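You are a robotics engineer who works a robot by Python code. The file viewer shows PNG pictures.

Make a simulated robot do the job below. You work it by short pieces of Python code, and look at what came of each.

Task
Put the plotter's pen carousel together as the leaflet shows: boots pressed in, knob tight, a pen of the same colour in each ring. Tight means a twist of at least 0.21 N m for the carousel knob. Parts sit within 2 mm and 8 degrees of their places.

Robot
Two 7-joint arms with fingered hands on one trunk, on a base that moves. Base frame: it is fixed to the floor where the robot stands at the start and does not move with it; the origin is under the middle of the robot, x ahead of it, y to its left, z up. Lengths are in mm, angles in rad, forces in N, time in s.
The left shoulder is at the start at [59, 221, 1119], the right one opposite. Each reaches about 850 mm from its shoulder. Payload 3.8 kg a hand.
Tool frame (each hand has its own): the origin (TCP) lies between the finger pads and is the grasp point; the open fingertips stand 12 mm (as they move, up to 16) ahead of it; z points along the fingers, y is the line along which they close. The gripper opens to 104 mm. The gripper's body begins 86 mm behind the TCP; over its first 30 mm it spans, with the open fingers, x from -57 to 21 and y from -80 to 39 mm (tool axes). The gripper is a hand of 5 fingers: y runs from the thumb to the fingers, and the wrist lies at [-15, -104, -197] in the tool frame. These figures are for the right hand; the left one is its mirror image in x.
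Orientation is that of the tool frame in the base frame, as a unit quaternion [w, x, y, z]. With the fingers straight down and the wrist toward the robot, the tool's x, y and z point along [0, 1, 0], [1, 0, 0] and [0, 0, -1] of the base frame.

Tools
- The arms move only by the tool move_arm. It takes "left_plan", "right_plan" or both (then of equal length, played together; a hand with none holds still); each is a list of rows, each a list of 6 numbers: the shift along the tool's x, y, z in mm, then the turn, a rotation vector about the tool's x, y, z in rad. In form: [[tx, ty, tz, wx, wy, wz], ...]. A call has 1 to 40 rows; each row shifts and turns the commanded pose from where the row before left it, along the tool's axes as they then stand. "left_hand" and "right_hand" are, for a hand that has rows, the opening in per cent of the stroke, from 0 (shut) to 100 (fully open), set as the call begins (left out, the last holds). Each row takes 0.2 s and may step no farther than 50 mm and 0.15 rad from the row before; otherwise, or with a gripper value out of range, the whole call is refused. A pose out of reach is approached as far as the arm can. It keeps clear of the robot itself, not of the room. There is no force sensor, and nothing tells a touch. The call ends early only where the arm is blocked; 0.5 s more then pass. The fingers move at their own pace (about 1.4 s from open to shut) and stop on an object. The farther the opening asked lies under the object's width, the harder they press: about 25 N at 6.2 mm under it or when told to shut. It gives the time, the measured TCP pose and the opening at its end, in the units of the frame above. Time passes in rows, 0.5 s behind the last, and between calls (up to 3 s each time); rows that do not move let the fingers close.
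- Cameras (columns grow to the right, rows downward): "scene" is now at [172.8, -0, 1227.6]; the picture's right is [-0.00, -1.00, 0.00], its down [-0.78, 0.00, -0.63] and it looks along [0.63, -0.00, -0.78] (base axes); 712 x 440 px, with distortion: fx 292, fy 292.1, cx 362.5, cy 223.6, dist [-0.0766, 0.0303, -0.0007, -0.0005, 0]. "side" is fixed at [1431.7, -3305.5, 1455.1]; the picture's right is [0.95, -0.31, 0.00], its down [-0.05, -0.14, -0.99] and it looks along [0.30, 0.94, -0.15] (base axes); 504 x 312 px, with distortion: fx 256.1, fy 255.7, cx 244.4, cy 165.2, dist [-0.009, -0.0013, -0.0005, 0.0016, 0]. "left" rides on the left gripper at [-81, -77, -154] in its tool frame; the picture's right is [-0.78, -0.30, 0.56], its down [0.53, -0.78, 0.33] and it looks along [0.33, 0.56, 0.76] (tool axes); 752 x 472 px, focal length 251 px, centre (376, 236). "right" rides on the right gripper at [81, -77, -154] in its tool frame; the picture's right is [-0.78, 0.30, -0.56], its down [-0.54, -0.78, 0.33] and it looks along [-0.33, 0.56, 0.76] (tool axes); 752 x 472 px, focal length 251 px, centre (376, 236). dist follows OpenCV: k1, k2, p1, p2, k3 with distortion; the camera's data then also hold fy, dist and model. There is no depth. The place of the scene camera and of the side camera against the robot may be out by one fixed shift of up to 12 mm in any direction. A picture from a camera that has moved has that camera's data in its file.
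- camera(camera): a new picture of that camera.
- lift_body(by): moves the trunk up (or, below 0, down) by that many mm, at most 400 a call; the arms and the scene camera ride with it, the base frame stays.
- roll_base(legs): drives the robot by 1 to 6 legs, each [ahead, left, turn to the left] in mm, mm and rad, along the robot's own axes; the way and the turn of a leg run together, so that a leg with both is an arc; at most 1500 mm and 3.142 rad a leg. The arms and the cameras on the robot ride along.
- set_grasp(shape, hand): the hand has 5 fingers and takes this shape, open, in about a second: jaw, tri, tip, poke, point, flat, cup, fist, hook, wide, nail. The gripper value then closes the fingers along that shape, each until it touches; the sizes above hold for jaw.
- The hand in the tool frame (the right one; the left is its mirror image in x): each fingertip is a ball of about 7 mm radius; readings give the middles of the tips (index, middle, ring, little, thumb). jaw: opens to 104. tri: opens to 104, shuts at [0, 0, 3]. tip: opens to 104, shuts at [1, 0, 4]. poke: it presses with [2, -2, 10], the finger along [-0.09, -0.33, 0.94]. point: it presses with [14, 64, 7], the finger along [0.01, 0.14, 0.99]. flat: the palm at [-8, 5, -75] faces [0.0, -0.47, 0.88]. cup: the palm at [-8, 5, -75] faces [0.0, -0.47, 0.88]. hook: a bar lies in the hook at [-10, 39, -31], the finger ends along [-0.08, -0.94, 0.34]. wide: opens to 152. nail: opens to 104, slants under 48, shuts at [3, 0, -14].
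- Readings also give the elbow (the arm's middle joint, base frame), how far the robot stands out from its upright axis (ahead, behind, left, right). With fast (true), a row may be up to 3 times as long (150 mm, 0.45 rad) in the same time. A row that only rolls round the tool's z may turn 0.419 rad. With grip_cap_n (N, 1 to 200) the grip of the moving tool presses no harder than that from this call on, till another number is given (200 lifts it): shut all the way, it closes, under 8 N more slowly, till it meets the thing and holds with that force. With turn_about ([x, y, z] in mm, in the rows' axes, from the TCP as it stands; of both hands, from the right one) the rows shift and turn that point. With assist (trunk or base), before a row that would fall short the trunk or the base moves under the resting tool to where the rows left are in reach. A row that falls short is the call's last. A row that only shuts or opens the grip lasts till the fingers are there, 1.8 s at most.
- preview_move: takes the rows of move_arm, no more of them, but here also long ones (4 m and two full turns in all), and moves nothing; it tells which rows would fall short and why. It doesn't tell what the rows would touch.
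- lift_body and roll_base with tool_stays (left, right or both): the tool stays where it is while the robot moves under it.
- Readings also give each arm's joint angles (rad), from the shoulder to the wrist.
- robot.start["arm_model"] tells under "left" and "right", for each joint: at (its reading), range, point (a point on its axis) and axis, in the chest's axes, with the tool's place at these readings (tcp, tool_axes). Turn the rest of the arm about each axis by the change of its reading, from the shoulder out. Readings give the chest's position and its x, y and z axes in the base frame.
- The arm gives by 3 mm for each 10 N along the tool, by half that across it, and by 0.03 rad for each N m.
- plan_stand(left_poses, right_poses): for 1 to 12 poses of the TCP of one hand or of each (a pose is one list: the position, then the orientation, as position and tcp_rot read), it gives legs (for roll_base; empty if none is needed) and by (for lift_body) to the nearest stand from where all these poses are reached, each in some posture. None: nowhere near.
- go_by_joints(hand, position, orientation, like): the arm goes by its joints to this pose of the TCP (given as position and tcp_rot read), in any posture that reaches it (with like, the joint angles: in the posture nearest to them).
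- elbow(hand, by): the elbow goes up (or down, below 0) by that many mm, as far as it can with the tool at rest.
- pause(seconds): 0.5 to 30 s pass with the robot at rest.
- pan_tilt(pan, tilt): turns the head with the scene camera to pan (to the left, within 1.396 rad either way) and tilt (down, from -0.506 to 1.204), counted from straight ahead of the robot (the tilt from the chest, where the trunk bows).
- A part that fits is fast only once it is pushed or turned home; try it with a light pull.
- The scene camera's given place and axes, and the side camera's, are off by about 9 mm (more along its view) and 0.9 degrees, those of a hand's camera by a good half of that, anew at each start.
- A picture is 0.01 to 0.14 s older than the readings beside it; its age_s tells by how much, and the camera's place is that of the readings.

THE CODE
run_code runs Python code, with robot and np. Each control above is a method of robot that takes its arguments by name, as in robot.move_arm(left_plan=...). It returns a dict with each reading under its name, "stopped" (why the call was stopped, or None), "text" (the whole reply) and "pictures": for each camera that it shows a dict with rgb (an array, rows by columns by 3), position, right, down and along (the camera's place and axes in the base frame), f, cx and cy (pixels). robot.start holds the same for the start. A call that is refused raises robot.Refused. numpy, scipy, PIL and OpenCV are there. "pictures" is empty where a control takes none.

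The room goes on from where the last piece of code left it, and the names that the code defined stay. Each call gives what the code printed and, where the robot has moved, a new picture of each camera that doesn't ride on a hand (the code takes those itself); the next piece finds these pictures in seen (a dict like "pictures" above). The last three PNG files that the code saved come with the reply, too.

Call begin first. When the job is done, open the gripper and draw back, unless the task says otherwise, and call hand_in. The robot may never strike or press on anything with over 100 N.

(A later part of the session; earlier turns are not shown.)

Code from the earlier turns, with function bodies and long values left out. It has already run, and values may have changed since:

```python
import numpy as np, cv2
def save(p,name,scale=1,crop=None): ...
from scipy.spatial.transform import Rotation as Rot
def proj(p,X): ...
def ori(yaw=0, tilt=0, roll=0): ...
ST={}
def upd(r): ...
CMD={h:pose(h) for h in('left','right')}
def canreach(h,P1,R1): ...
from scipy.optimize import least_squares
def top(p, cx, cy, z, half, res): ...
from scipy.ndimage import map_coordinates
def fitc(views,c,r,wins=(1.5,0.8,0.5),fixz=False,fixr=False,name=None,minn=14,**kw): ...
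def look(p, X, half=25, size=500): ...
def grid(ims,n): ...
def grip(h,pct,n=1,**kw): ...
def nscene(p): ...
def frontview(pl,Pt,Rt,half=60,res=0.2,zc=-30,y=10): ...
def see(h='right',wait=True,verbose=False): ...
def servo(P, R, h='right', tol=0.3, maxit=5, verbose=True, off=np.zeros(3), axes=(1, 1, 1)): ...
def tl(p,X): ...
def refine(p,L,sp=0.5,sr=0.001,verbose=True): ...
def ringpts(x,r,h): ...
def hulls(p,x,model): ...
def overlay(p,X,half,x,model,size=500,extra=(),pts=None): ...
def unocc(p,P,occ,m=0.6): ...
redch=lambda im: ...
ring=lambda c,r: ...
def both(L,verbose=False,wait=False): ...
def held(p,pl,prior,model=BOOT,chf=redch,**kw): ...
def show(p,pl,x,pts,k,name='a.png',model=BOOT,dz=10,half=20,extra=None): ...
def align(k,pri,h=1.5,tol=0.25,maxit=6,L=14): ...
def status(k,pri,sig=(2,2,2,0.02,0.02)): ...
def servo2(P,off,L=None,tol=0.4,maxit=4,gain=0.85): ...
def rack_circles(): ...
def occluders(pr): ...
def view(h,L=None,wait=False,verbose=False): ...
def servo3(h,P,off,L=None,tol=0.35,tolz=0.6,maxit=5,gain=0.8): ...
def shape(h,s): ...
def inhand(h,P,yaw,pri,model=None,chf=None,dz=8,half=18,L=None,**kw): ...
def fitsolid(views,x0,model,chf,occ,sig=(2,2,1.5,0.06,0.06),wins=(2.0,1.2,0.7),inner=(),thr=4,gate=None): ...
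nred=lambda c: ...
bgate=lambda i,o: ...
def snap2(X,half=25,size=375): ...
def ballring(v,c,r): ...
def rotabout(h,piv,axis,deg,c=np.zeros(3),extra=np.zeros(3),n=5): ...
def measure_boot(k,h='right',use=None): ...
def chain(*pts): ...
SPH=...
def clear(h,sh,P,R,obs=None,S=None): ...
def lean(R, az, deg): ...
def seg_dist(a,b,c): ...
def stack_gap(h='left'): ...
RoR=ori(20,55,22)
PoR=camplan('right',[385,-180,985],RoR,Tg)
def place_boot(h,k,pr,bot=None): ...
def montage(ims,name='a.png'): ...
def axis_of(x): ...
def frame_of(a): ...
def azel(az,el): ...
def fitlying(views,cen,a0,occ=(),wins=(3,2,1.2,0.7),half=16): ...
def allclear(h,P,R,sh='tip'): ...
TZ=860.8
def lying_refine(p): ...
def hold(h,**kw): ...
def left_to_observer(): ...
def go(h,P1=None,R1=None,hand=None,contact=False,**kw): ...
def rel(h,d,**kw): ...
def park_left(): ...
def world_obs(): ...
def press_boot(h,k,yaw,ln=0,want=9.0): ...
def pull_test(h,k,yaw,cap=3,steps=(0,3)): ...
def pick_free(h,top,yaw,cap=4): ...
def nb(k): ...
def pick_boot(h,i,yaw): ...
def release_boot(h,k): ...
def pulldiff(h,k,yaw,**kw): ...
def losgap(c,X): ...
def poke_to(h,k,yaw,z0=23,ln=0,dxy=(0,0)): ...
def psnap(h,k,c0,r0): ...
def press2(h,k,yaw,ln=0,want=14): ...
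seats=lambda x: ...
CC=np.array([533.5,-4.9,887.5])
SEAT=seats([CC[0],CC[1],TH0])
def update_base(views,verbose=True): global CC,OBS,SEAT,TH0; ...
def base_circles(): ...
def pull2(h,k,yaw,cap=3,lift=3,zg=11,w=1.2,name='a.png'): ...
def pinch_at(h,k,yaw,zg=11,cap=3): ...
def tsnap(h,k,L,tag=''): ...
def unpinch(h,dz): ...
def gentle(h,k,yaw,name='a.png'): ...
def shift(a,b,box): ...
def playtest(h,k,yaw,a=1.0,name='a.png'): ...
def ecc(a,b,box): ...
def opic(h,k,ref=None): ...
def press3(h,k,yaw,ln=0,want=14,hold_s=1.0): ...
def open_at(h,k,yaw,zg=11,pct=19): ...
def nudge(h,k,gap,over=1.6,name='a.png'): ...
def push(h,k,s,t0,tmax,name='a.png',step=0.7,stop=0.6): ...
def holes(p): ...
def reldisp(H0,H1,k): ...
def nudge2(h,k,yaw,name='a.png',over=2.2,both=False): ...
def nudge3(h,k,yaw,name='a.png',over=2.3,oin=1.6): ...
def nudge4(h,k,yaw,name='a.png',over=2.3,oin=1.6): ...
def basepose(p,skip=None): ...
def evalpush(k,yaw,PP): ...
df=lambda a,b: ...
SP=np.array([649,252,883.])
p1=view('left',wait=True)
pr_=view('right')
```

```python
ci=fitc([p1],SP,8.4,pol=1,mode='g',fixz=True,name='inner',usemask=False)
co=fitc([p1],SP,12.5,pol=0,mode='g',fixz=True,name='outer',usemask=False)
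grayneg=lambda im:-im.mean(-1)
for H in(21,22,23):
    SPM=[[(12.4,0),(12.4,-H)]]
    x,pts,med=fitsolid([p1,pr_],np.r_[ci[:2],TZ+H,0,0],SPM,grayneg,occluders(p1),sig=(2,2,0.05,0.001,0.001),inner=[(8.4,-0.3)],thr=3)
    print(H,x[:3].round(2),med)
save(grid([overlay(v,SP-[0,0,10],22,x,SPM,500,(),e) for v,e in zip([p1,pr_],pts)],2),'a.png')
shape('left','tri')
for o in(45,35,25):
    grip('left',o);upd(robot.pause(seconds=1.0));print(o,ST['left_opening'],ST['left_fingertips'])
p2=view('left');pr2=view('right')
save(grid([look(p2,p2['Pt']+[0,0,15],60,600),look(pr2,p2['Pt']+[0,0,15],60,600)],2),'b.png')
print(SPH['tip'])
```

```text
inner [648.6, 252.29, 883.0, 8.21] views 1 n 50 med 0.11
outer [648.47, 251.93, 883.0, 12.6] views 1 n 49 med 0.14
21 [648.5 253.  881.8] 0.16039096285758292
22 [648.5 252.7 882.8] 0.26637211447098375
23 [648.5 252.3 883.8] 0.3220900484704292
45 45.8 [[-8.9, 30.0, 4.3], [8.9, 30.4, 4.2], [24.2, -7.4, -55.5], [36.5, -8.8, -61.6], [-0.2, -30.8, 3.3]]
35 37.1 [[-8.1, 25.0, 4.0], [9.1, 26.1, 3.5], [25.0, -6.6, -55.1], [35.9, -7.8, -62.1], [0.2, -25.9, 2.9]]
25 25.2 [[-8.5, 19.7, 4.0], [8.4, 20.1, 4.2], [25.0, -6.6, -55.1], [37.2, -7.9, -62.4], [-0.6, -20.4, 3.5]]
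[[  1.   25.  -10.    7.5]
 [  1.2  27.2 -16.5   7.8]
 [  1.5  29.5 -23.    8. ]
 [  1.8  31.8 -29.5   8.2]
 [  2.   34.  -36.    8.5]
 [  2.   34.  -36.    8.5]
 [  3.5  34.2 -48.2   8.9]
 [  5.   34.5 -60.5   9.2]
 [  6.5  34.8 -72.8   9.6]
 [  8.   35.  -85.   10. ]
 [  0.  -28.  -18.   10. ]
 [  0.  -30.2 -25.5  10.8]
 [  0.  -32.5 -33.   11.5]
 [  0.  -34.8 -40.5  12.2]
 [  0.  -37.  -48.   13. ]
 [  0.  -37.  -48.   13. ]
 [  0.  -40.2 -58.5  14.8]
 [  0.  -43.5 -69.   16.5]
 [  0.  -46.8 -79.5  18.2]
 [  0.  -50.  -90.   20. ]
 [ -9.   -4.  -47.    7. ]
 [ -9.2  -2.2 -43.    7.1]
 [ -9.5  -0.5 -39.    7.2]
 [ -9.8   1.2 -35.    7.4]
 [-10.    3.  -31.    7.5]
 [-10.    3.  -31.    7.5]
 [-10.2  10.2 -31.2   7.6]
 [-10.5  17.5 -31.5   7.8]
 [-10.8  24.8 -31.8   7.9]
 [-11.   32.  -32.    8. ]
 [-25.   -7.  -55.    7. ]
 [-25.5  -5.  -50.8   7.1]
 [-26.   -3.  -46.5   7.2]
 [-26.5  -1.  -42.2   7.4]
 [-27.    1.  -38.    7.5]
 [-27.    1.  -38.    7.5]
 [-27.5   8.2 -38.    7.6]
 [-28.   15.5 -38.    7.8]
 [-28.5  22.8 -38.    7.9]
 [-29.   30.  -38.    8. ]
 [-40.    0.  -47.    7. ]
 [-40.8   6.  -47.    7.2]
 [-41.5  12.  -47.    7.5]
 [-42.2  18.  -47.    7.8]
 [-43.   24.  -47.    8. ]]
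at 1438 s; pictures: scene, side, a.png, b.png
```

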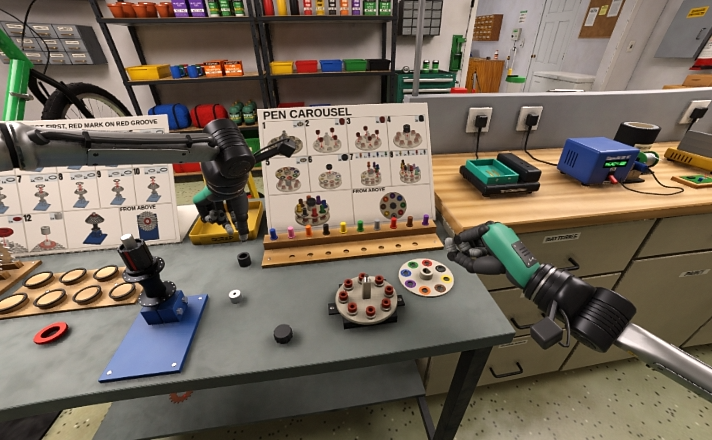

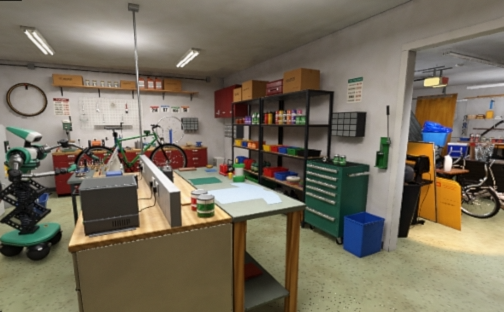

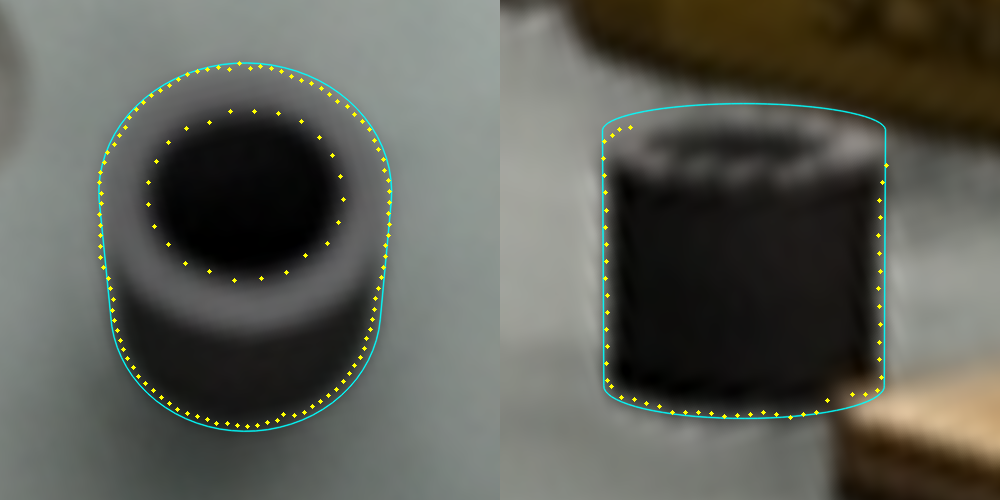

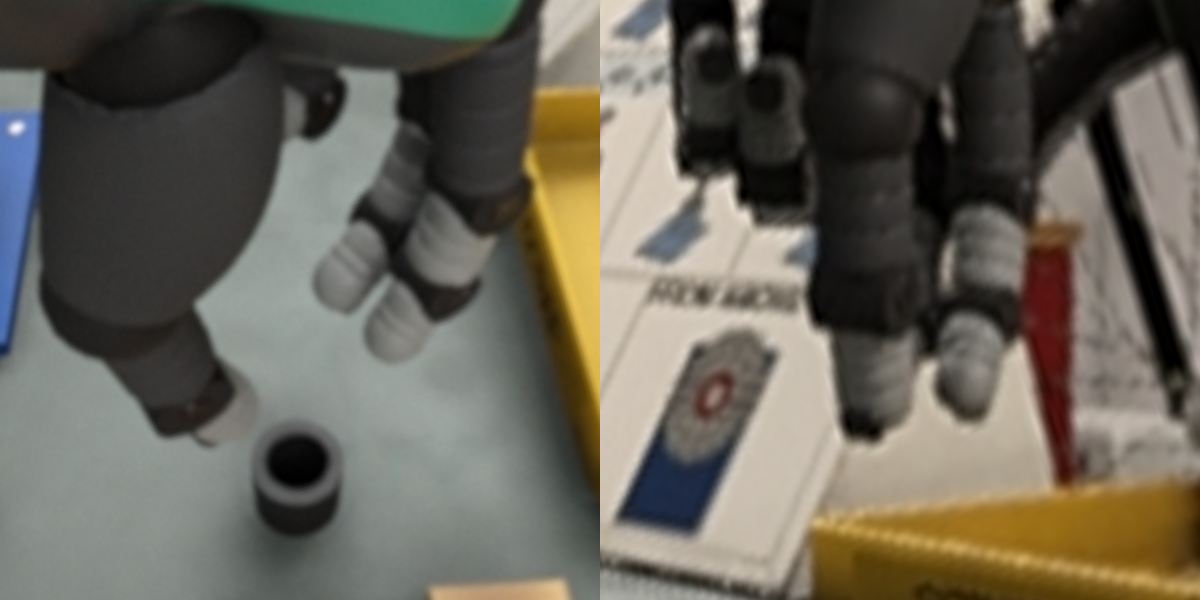

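```python
SP=np.array([648.5,252.9,TZ+21.0]);SPM=[[(12.25,0),(12.25,-21)]]
grip('left',36);upd(robot.pause(seconds=1.0));print(ST['left_fingertips'])
R=CMD['left'][1];off=np.array([0,0.6,0])
print(allclear('left',SP+[0,0,-2],R),stack_gap())
go('left',SP+[0,0,24],quiet=True,step=14)
p=view('left',wait=True);ci=fitc([p],SP,8.4,pol=1,mode='g',fixz=True,name='inner',usemask=False)
SP[:2]=ci[:2]
Ls=[dict(c=SP.copy(),r=ci[3],pol=1,mode='g',n=32)]
p,e=servo3('left',SP+[0,0,20],off,Ls,tol=0.6,tolz=1.5)
rel('left',e+[0,0,-20],n=5,quiet=True)
p,e=servo3('left',SP+[0,0,-2],off,Ls,tol=0.5,tolz=0.7);print(stack_gap())
grip('left',0,grip_cap_n=6);upd(robot.pause(seconds=0.8));print(ST['left_opening'],ST['left_fingertips'])
p1=view('left');pr1=view('right')
save(grid([look(p,SP-[0,0,8],35,500),look(p1,SP-[0,0,8],35,500),look(pr1,SP-[0,0,8],35,500)],3),'a.png')
```

```text
[[-8.7, 24.7, 3.9], [8.4, 25.1, 4.0], [25.0, -6.6, -55.1], [37.2, -7.9, -62.4], [-0.2, -27.3, 2.6]]
(np.float64(6.5), np.float64(21.5)) 156
inner [649.12, 253.41, 881.8, 8.36] views 1 n 50 med 0.16
  servo it 1 e [-0.07, 0.56, -0.46]
  servo it 1 e [-0.27, 0.01, -0.45]
114
17.9 [[-8.5, 13.6, 3.4], [8.7, 15.3, 4.1], [25.1, -6.3, -60.8], [36.5, -7.1, -66.3], [1.0, -19.2, 3.8]]
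at 1446 s; pictures: scene, side, a.png
```

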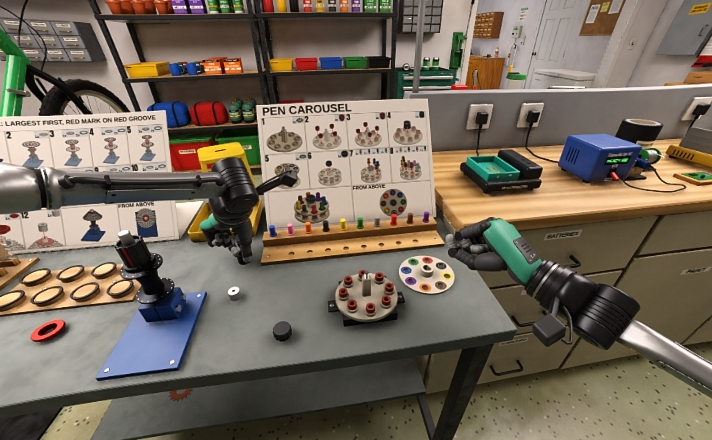

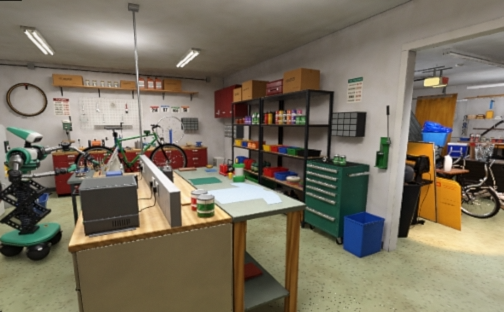

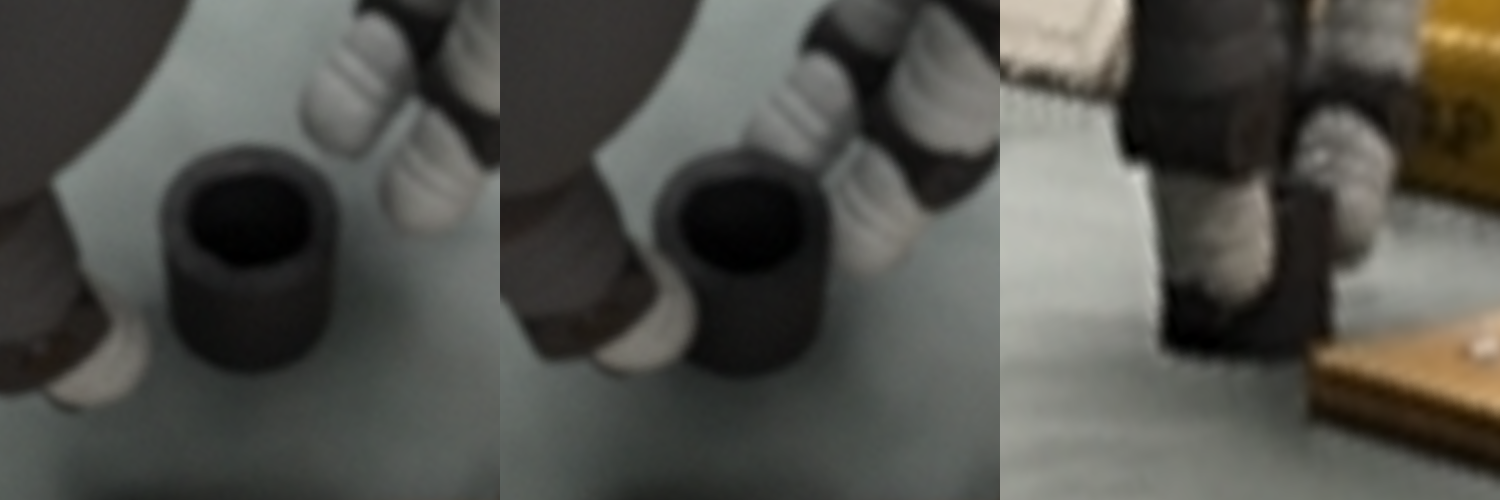

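```python
rel('left',[0,0,25],n=4,quiet=True);rel('left',[0,0,85],quiet=True)
go('left',[CC[0],CC[1],990],ori(-10,0),quiet=True,step=30)
go('left',[CC[0],CC[1],965],quiet=True,step=12)
update_base([view('left',wait=True),view('right')])
def occ_tri(pr):
    ft=np.array(pr['state'][pr['cam']+'_fingertips']);S=[]
    for t in np.linspace(0,1,5):
        S+=[(ft[0]+t*np.array([0,10,-14]),7.5),(ft[1]+t*np.array([0,10,-14]),7.5),(ft[4]+t*np.array([0,-11,-20]),8+2*t)]
    for t in np.linspace(0,1,4): S.append((ft[4]+[0,-11,-20]+t*np.array([0,-8,-30]),11.5))
    return [(pr['Pt']+pr['Rt']@c,r) for c,r in S]
def held2(p,pl,prior,model,chf,**kw):
    c,a=prior;aw=p['Rt']@a
    x,pts,med=fitsolid([p,pl],np.r_[p['Pt']+p['Rt']@c,aw[:2]/aw[2]],model,chf,occ_tri(p),**kw)
    return x,pts,(tl(p,x[:3]),p['Rt'].T@axis_of(x))
Lc=base_circles();p=view('left',Lc);pl=view('right',Lc)
x,pts,pr=held2(p,pl,(np.array([0,-1,-2.]),np.array([0,0,-1.])),SPM,grayneg,inner=[(8.4,-0.3)],thr=3,gate=lambda ci,co:(ci.mean(1)<70)&(co.mean(1)>ci.mean(1)+25))
print(pr[0].round(2),np.degrees(pr[1][:2]),ST['left_fingertips'])
ex=[ring(np.r_[CC[:2],z],r) for z,r in((923.5,8),(934,3.2),(933,4),(882.3,8))]
save(grid([overlay(v,[*CC[:2],940],40,x,SPM,750,ex,e) for v,e in zip([p,pl],pts)],2),'a.png')
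```

```text
base [533.05, -4.77, 8.88] med 0.17 holes 5 r 3.18
[-0.1 -0.7 -2.3] [-1.8  0.9] [[-8.5, 13.6, 3.4], [8.7, 15.3, 4.1], [25.8, -6.3, -62.5], [36.8, -7.0, -68.5], [1.0, -19.2, 3.8]]
at 1452 s; pictures: scene, side, a.png
```

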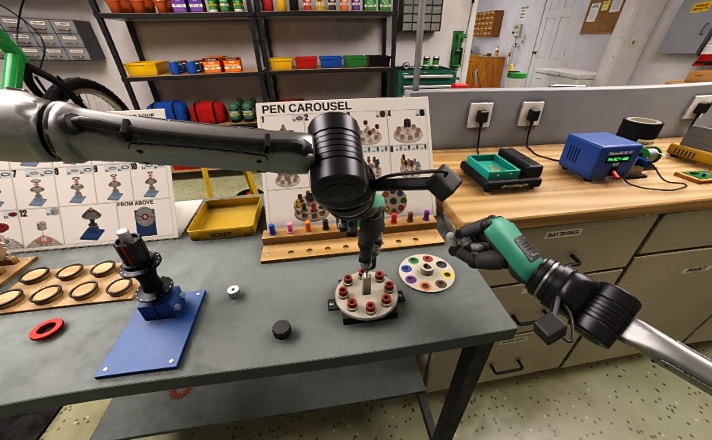

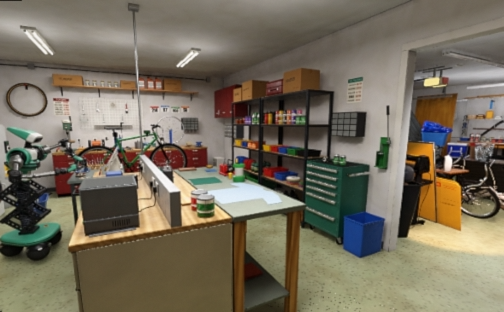

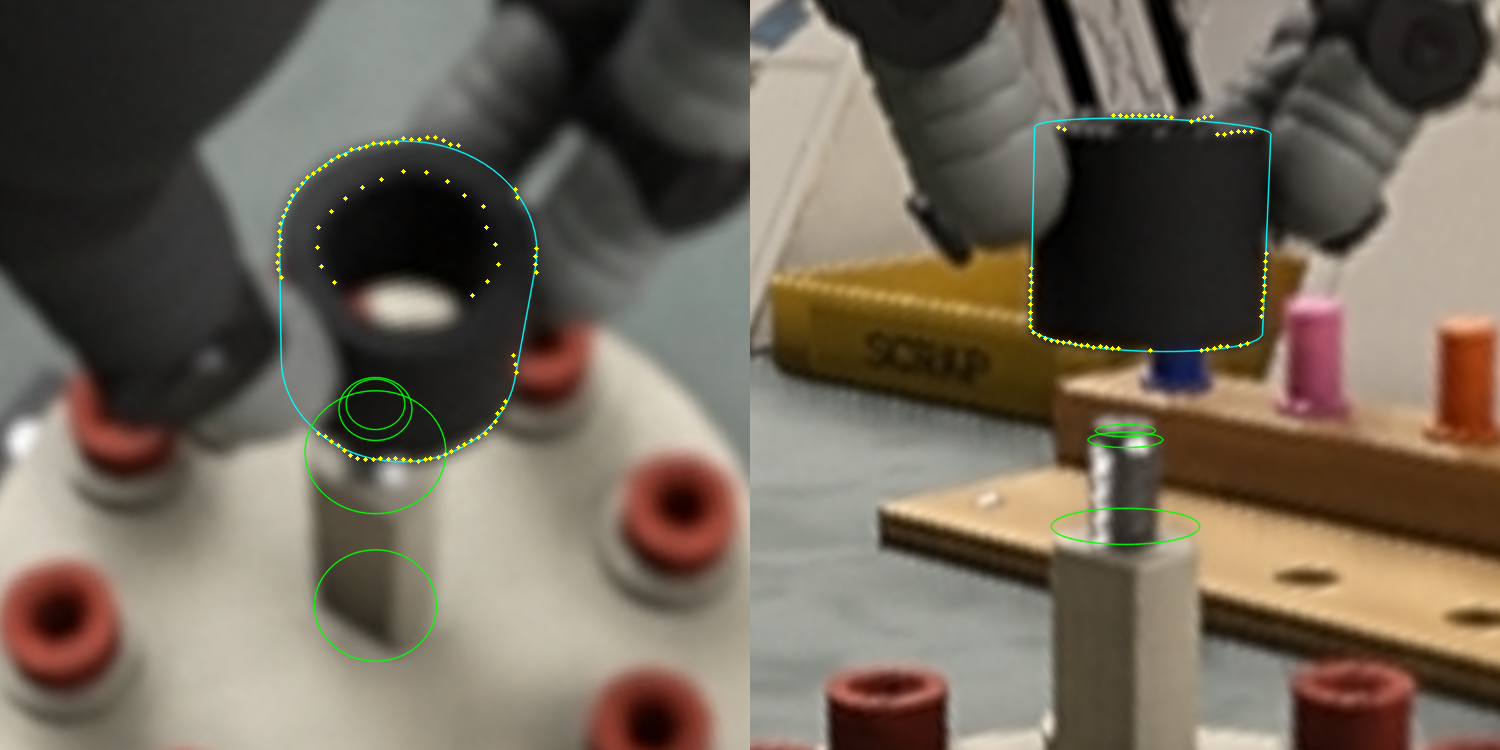

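```python
SK=dict(inner=[(8.4,-0.3)],thr=3,gate=lambda ci,co:(ci.mean(1)<70)&(co.mean(1)>ci.mean(1)+25))
def meas_sp(pr,sig=(1.5,1.5,1,0.02,0.02)):
    Lc=base_circles();p=view('left',Lc);pl=view('right',Lc)
    x,pts,pr2=held2(p,pl,pr,SPM,grayneg,sig=sig,**SK);a=axis_of(x);bot=x[:3]-21*a
    print('  bot-CC',(bot-[*CC[:2],0]).round(2).tolist(),'tilt',np.degrees(x[3:]).round(1),'inhand',pr2[0].round(1),'Pt-cmd',(p['Pt']-CMD['left'][0]).round(1))
    ex=[ring(np.r_[CC[:2],z],r) for z,r in((921.8,8),(934.5,3.2),(882.3,8))]
    return x,bot,pr2,[overlay(v,bot+[0,0,3],26,x,SPM,500,ex) for v in(p,pl)]
def level(h,a,about):
    w=np.cross(a,[0,0,1.]);Rw=Rot.from_rotvec(w).as_matrix();P,R=CMD[h]
    go(h,about+Rw@(P-about),Rw@R,quiet=True,n=3)
level('left',axis_of(x),x[:3])
x,bot,pr,im=meas_sp(pr)
rel('left',np.r_[CC[:2],938]-bot,n=4,quiet=True)
x,bot,pr,im0=meas_sp(pr)
rel('left',np.r_[CC[:2],925]-bot,n=5,quiet=True)
for i in range(5):
    x,bot,pr,im=meas_sp(pr);e=np.r_[CC[:2],924]-bot
    if np.abs(e[:2]).max()<0.25 and abs(e[2])<0.8: break
    rel('left',e*0.8,n=2,quiet=True)
montage([im0,im])
```

```text
bot-CC [1.52, -2.72, 945.23] tilt [-0.2 -0.6] inhand [-0.2 -0.8 -2.3] Pt-cmd [ 2.1 -2.9 -1. ]
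  bot-CC [-0.35, -0.23, 938.08] tilt [-0.3 -0.9] inhand [-0.3 -0.7 -2.3] Pt-cmd [ 1.7 -3.  -0.9]
  bot-CC [-0.17, 0.32, 924.63] tilt [-0.1  0.4] inhand [ 0.2 -0.7 -1.8] Pt-cmd [ 1.5 -2.7 -0.7]
  bot-CC [-0.01, 0.33, 923.68] tilt [-0.3  0.2] inhand [ 0.2 -0.7 -1.7] Pt-cmd [ 1.4 -2.5 -1.1]
  bot-CC [0.25, 0.26, 923.71] tilt [0.1 0.3] inhand [ 0.2 -0.7 -1.7] Pt-cmd [ 1.8 -2.3 -1.3]
  bot-CC [0.5, 0.21, 924.02] tilt [-0.3  0.5] inhand [ 0.3 -0.7 -1.7] Pt-cmd [ 2.1 -2.2 -1.2]
  bot-CC [-0.06, -1.16, 923.35] tilt [-0.7  0.2] inhand [-0.2 -0.5 -1.5] Pt-cmd [ 1.7 -3.  -1.7]
at 1459 s; pictures: scene, side, a.png
```

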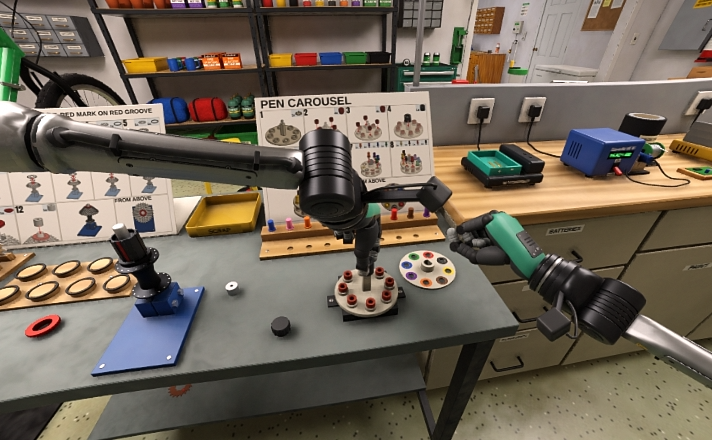

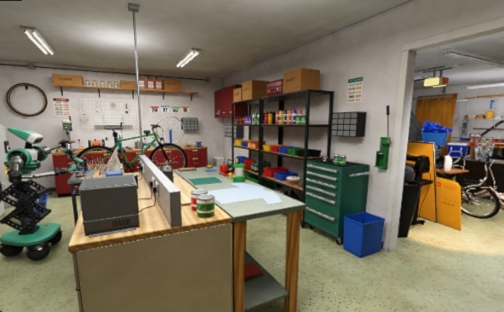

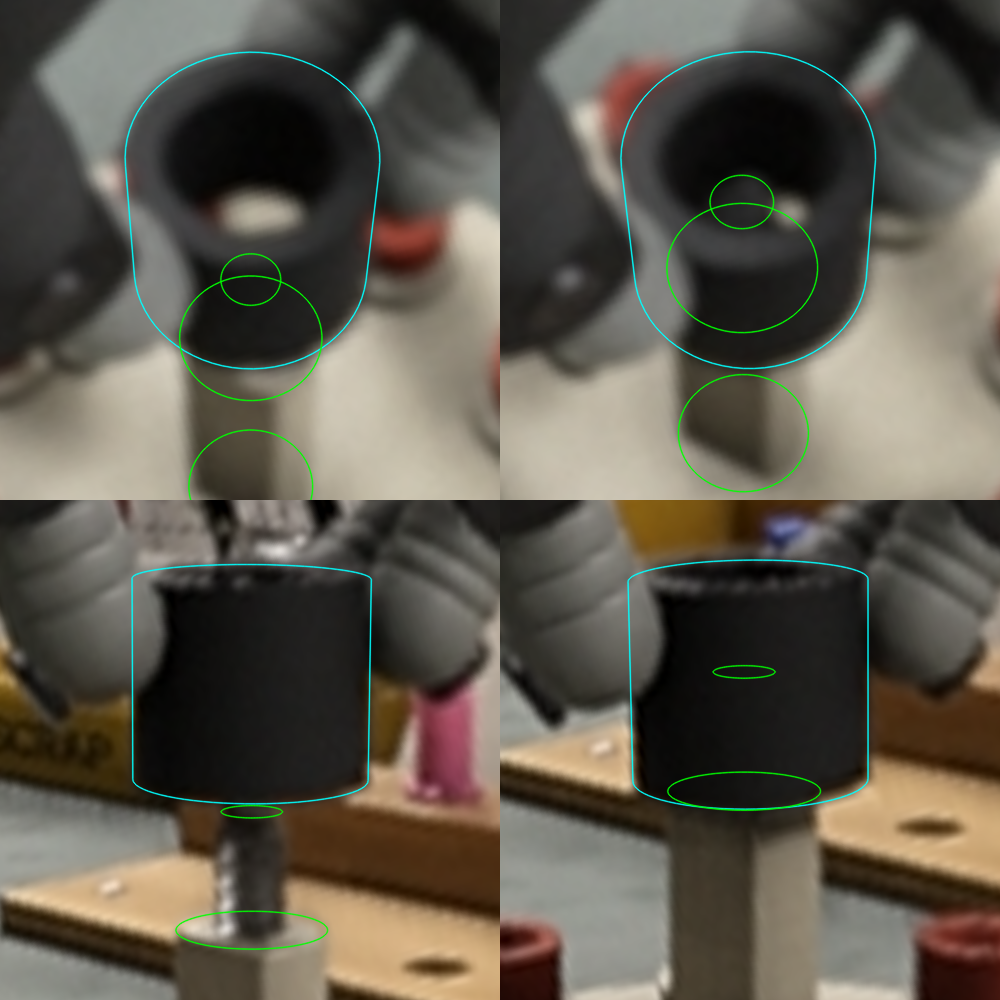

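```python
ims=[]
x,bot,pr,im=meas_sp(pr);ims.append(im)
for dz in(-3.5,-3):
    e=np.r_[CC[:2]-bot[:2],0];z0=bot[2]
    rel('left',e*0.7+[0,0,dz],n=4,quiet=True);x,bot,pr,im=meas_sp(pr);ims.append(im)
    if bot[2]-z0>dz+1.6: print('held up');break
montage(ims)
```

```text
bot-CC [-0.09, 0.6, 924.72] tilt [0.5 0.1] inhand [-0.  -0.5 -1.9] Pt-cmd [ 2.1 -2.3 -1.3]
  bot-CC [-0.71, 0.59, 921.45] tilt [ 0.3 -0.6] inhand [-0.3 -0.7 -2.2] Pt-cmd [ 1.5 -2.  -1.3]
  bot-CC [0.24, 0.12, 918.19] tilt [ 1.2 -1.5] inhand [ 0.  -0.4 -1.9] Pt-cmd [ 1.9 -2.6 -1.2]
at 1461 s; pictures: scene, side, a.png
```

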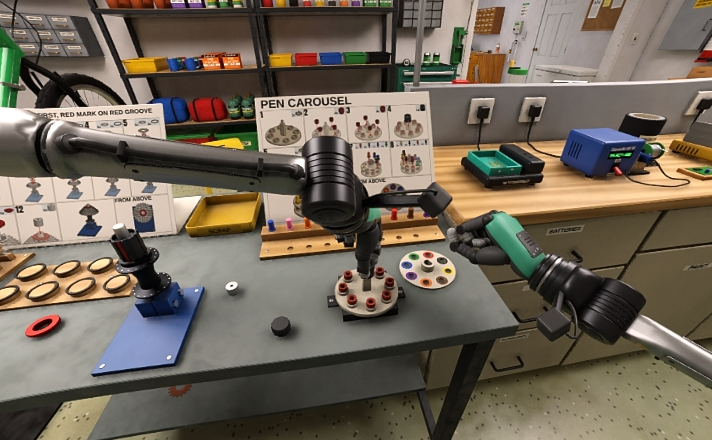

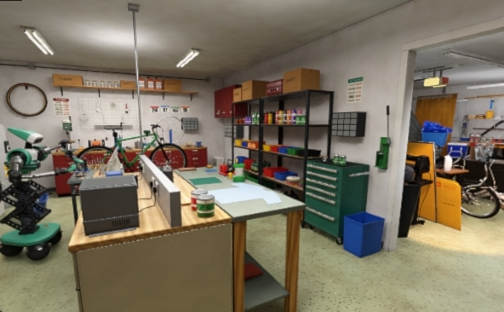

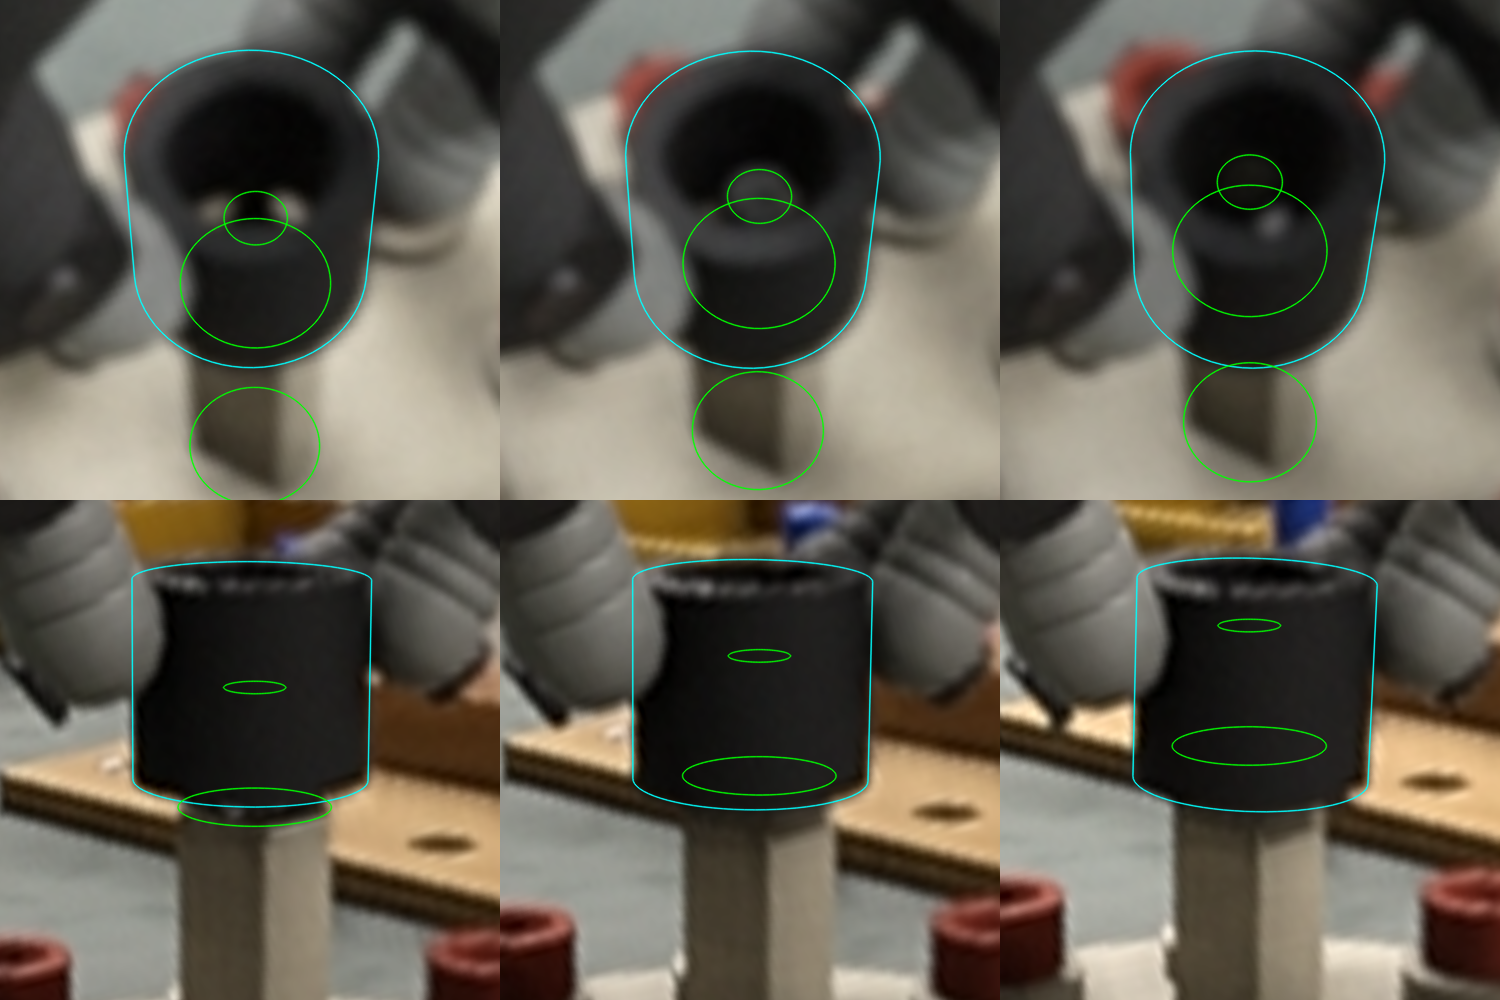

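```python
for zt in(910,900,891):
    e=np.r_[CC[:2],zt]-bot
    rel('left',e*[0.6,0.6,1],n=5,quiet=True);x,bot,pr,im=meas_sp(pr)
    assert bot[2]<zt+2.5
grip('left',33);upd(robot.pause(seconds=0.6))
rel('left',[0,0,30],n=5,quiet=True);rel('left',[0,0,45],quiet=True)
Lc=base_circles();p=view('left',Lc);pl=view('right',Lc)
xs,pts,med=fitsolid([p,pl],np.r_[CC[:2],903.3,0,0],SPM,grayneg,occ_tri(p),sig=(1,1,2,0.02,0.02),thr=3,gate=SK['gate'])
print(xs[:3]-[*CC[:2],0],np.degrees(xs[3:]),med)
save(grid([im[1]]+[overlay(v,[*CC[:2],900],40,xs,SPM,500) for v in(p,pl)],3),'a.png')
```

```text
bot-CC [-0.14, 0.52, 910.52] tilt [ 0.6 -1.3] inhand [ 0.3 -0.2 -1.8] Pt-cmd [ 1.3 -2.2 -0.6]
  bot-CC [-0.07, 0.28, 900.0] tilt [-0.1 -0.7] inhand [ 0.4 -0.4 -2.1] Pt-cmd [ 1.1 -2.2 -0.9]
  bot-CC [0.04, 0.12, 889.9] tilt [ 0.1 -0.5] inhand [ 0.8 -0.7 -1.9] Pt-cmd [ 1.6 -2.5 -1.8]
[  0.4   0.4 903.3] [-0.8 -1. ] 0.1286414565793476
at 1470 s; pictures: scene, side, a.png
```

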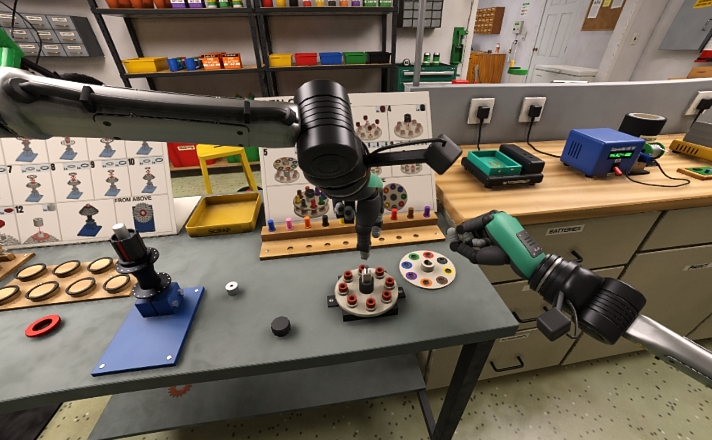

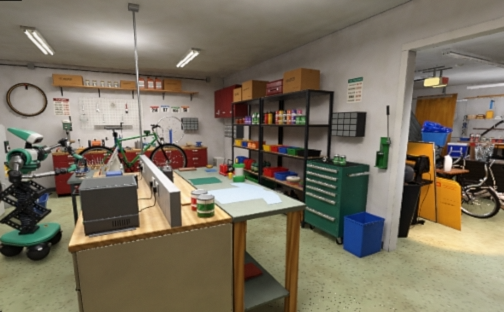

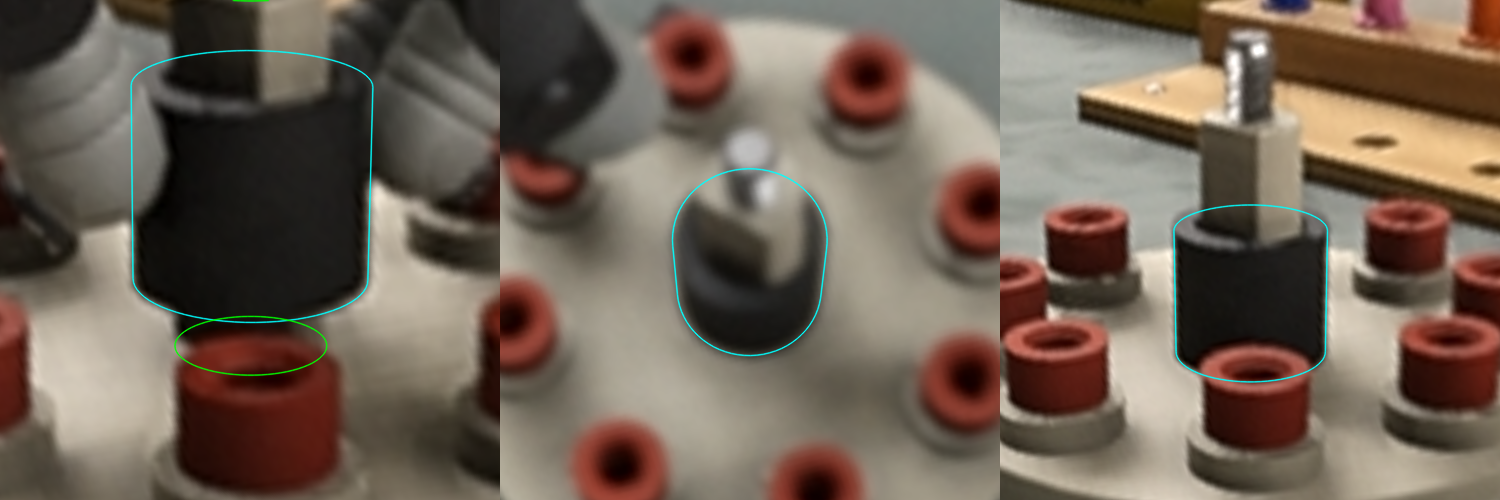

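```python
rel('left',[0,60,90],quiet=True);hold('left',grip_cap_n=200);shape('left','fist')
left_to_observer()
rel('right',[0,0,110],quiet=True);go('right',[570,-125,1050],ori(15,25),quiet=True)
upd(robot.elbow(hand='right',by=120));print(ST['right_elbow'],ST['right_joint angles'])
shape('right','tri');go('right',[595,-122,990],ori(35,0),hand=40,quiet=True);print(ST['right_joint angles'])
go('right',[595,-122,935],quiet=True,step=20)
p=view('right',wait=True);pl=view('left')
save(grid([top(p,595,-122,864.7,65,0.18),look(pl,[595,-122,868],65,722)],2),'a.png')
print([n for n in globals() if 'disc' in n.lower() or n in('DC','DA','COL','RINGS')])
```

```text
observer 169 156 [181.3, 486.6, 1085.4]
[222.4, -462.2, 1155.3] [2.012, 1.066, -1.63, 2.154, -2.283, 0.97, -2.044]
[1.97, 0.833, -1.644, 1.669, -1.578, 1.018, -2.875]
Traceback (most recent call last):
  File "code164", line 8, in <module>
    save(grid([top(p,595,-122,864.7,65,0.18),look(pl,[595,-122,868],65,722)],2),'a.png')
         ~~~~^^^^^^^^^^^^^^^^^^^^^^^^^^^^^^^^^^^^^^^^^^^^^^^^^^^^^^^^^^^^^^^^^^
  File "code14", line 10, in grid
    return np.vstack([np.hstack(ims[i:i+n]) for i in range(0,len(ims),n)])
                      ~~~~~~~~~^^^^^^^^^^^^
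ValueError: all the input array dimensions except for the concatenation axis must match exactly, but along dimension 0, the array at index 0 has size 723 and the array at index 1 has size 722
at 1486 s; pictures: scene, side
```

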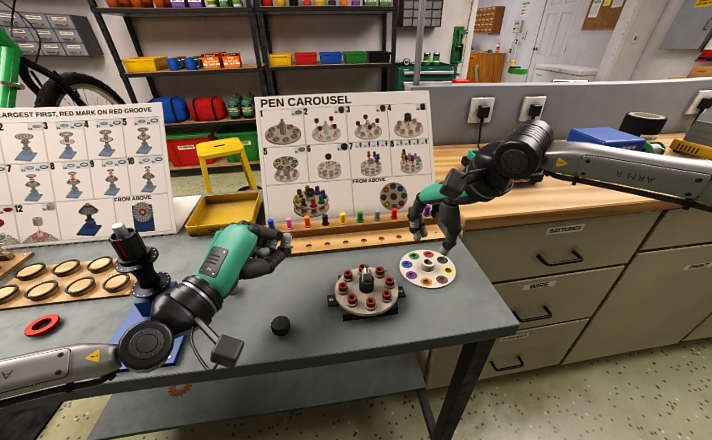

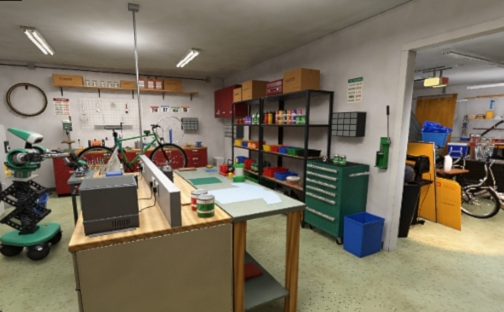

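```python
def side(ims,hh=600): return np.hstack([cv2.resize(i,(int(i.shape[1]*hh/i.shape[0]),hh),interpolation=cv2.INTER_AREA) for i in ims])
save(side([top(p,595,-122,864.7,65,0.18),top(p,595,-122,878,20,0.06),look(pl,[595,-122,868],65,722)]),'a.png')
print(robot.start['arm_model']['right'].keys() if isinstance(robot.start['arm_model']['right'],dict) else robot.start['arm_model']['right'])
print(ST['right_joint angles'],ST["right joints allow a turn about the tool's z of"])
```

```text
dict_keys(['at', 'range', 'point', 'axis', 'slides', 'tcp', 'tool_axes'])
[1.902, 0.843, -1.712, 1.696, -1.66, 0.904, -2.838] [2.793, 0.0]
at 1486 s; pictures: a.png
```

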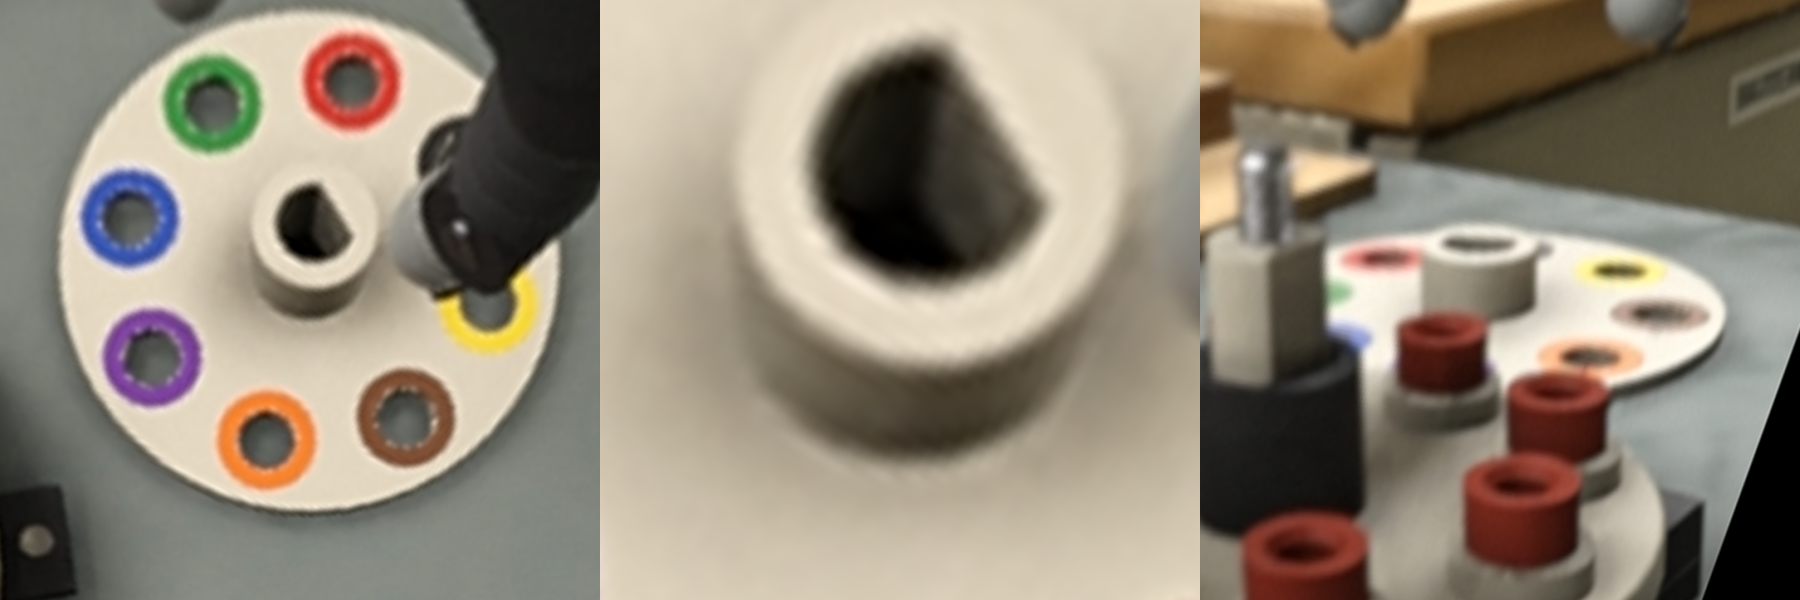

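```python
RCOL=['black','red','green','blue','purple','orange','brown','yellow']
def discR(x): return Rot.from_rotvec([x[3],x[4],0]).as_matrix()@Rot.from_euler('z',x[5]).as_matrix()
def dring(x,c,r,z=0,n=48):
    t=np.linspace(0,2*np.pi,n,endpoint=False);return x[:3]+np.c_[c[0]+r*np.cos(t),c[1]+r*np.sin(t),np.full(n,z)]@discR(x).T
RC=[40*np.array([np.cos(np.radians(45*j)),np.sin(np.radians(45*j))]) for j in range(8)]
def fitdisc(views,x0,occ=(),sig=(3,3,3,0.05,0.05,0.1),wins=(2.5,1.2,0.8),rr_=10.65,verbose=True):
    x=np.array(x0,float);x0=x.copy();sig=np.array(sig)
    for win in wins:
        M=[];Rd=discR(x)
        for p in views:
            f=p['rgb'].astype(np.float32);Hh,Ww=f.shape[:2];m=[]
            hub=[(x[:3]+Rd@[0,0,z],13.3) for z in(0,4,8)]
            for j,c in enumerate(RC):
                n=28;t=np.linspace(0,2*np.pi,n,endpoint=False);u=np.c_[np.cos(t),np.sin(t),0*t];Pl=np.r_[c,0]+rr_*u
                Pw=x[:3]+Pl@Rd.T;uv=proj(p,Pw);un=proj(p,Pw+u@Rd.T*0.5)-uv
                tg=np.roll(uv,-1,0)-np.roll(uv,1,0);N=np.c_[tg[:,1],-tg[:,0]];N/=np.linalg.norm(N,axis=1)[:,None];sc=(un*N).sum(1)*2;N*=np.sign(sc)[:,None];sc=np.abs(sc)
                ok=unocc(p,Pw,list(occ)+hub)&(uv[:,0]>5)&(uv[:,0]<Ww-6)&(uv[:,1]>5)&(uv[:,1]<Hh-6)&(sc*4.3>2.0)
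                for i in np.where(ok)[0]:
                    s=np.linspace(-1,1,21)*(win*sc[i]+0.8);U=uv[i]+s[:,None]*N[i]
                    v=np.stack([map_coordinates(f[...,k],[U[:,1],U[:,0]],order=1) for k in range(3)],1)
                    v=cv2.GaussianBlur(v.min(1)[None].astype(np.float32),(0,0),1.2)[0] if j else cv2.GaussianBlur(v.mean(1)[None].astype(np.float32),(0,0),1.2)[0]
                    g=np.gradient(v)/(s[1]-s[0]);k=g.argmax()
                    if k<2 or k>18 or g[k]<6: continue
                    w=np.clip(g-0.5*g[k],0,None)*(np.abs(np.arange(21)-k)*(s[1]-s[0])<1.3);m.append((np.r_[uv[i]+N[i]*(w@s)/w.sum(),N[i],Pl[i],u[i],j]))
            M.append(np.array(m).reshape(-1,11))
        def rr(y):
            Rd=discR(y);return np.concatenate([((proj(p,y[:3]+(m[:,4:7]+m[:,7:10]*y[6+vi])@Rd.T)-m[:,:2])*m[:,2:4]).sum(1) for vi,(p,m) in enumerate(zip(views,M)) if len(m)])
        y=np.r_[x,np.zeros(len(views))]
        for s in(1.5,0.4):
            w=1/np.sqrt(1+(rr(y)/s)**2)/0.5
            y=least_squares(lambda y:np.r_[rr(y)*w,(y[:6]-x0)/sig,y[6:]/0.5],y,x_scale=[1,1,1,.02,.02,.02]+[1]*len(views)).x
        x=y[:6]
    if verbose: print('  disc',x[:3].round(2).tolist(),'tilt',np.degrees(x[3:5]).round(2).tolist(),'az',round(np.degrees(x[5]),2),'n',[len(m) for m in M],'dr',y[6:].round(2).tolist(),'med',np.median(np.abs(rr(y))).round(2))
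    return x
def dshape(x,z,r=8.4,fl=5.4):
    a=np.arccos(fl/r);t=np.linspace(a,2*np.pi-a,40);return x[:3]+np.c_[r*np.cos(t),r*np.sin(t),np.full(40,z)]@discR(x).T
def dlines(x,hh=13.3): return [dring(x,c,10.65) for c in RC]+[dring(x,(0,0),54,n=96),dring(x,(0,0),12.8,hh),dshape(x,hh)]
xd=fitdisc([p],[602,-124,864.7,0,0,np.radians(-58)],occ_tri(p),sig=(3,3,0.1,0.002,0.002,0.1),wins=(3.5,2,1.2,0.8))
xd2=fitdisc([p,pl],xd,occ_tri(p))
for z in(877,878,879,880): 
    c=fitc([p],[*xd[:2],z],12.8,pol=0,mode='g',fixz=True,usemask=False);print(z,(c[:2]-xd[:2]).round(2),c[3].round(2))
save(side([overlay(p,xd[:3],62,None,None,700,dlines(xd)),overlay(p,xd[:3]+[0,0,10],20,None,None,700,dlines(xd)),overlay(pl,xd[:3]+[0,0,5],30,None,None,700,dlines(xd))]),'a.png')
for y in(-70,-75,-80,-85,-90): print(y,canreach('right',[*CC[:2],965],ori(y,0)),canreach('right',[*CC[:2],919],ori(y,0)))
```

```text
disc [603.46, -123.99, 864.7] tilt [-0.0, 0.02] az -58.36 n [190] dr [-0.08] med 0.08
  disc [603.35, -124.04, 864.74] tilt [0.0, 0.02] az -58.38 n [190, 104] dr [-0.09, -0.06] med 0.11
877 [ 0.7 -0.1] 12.94
878 [ 0.1 -0. ] 12.88
879 [-0.4  0.1] 12.82
880 [-1.   0.1] 12.76
-70 True True
-75 True True
-80 True True
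-85 True True
-90 True True
at 1486 s; pictures: scene, side, a.png
```

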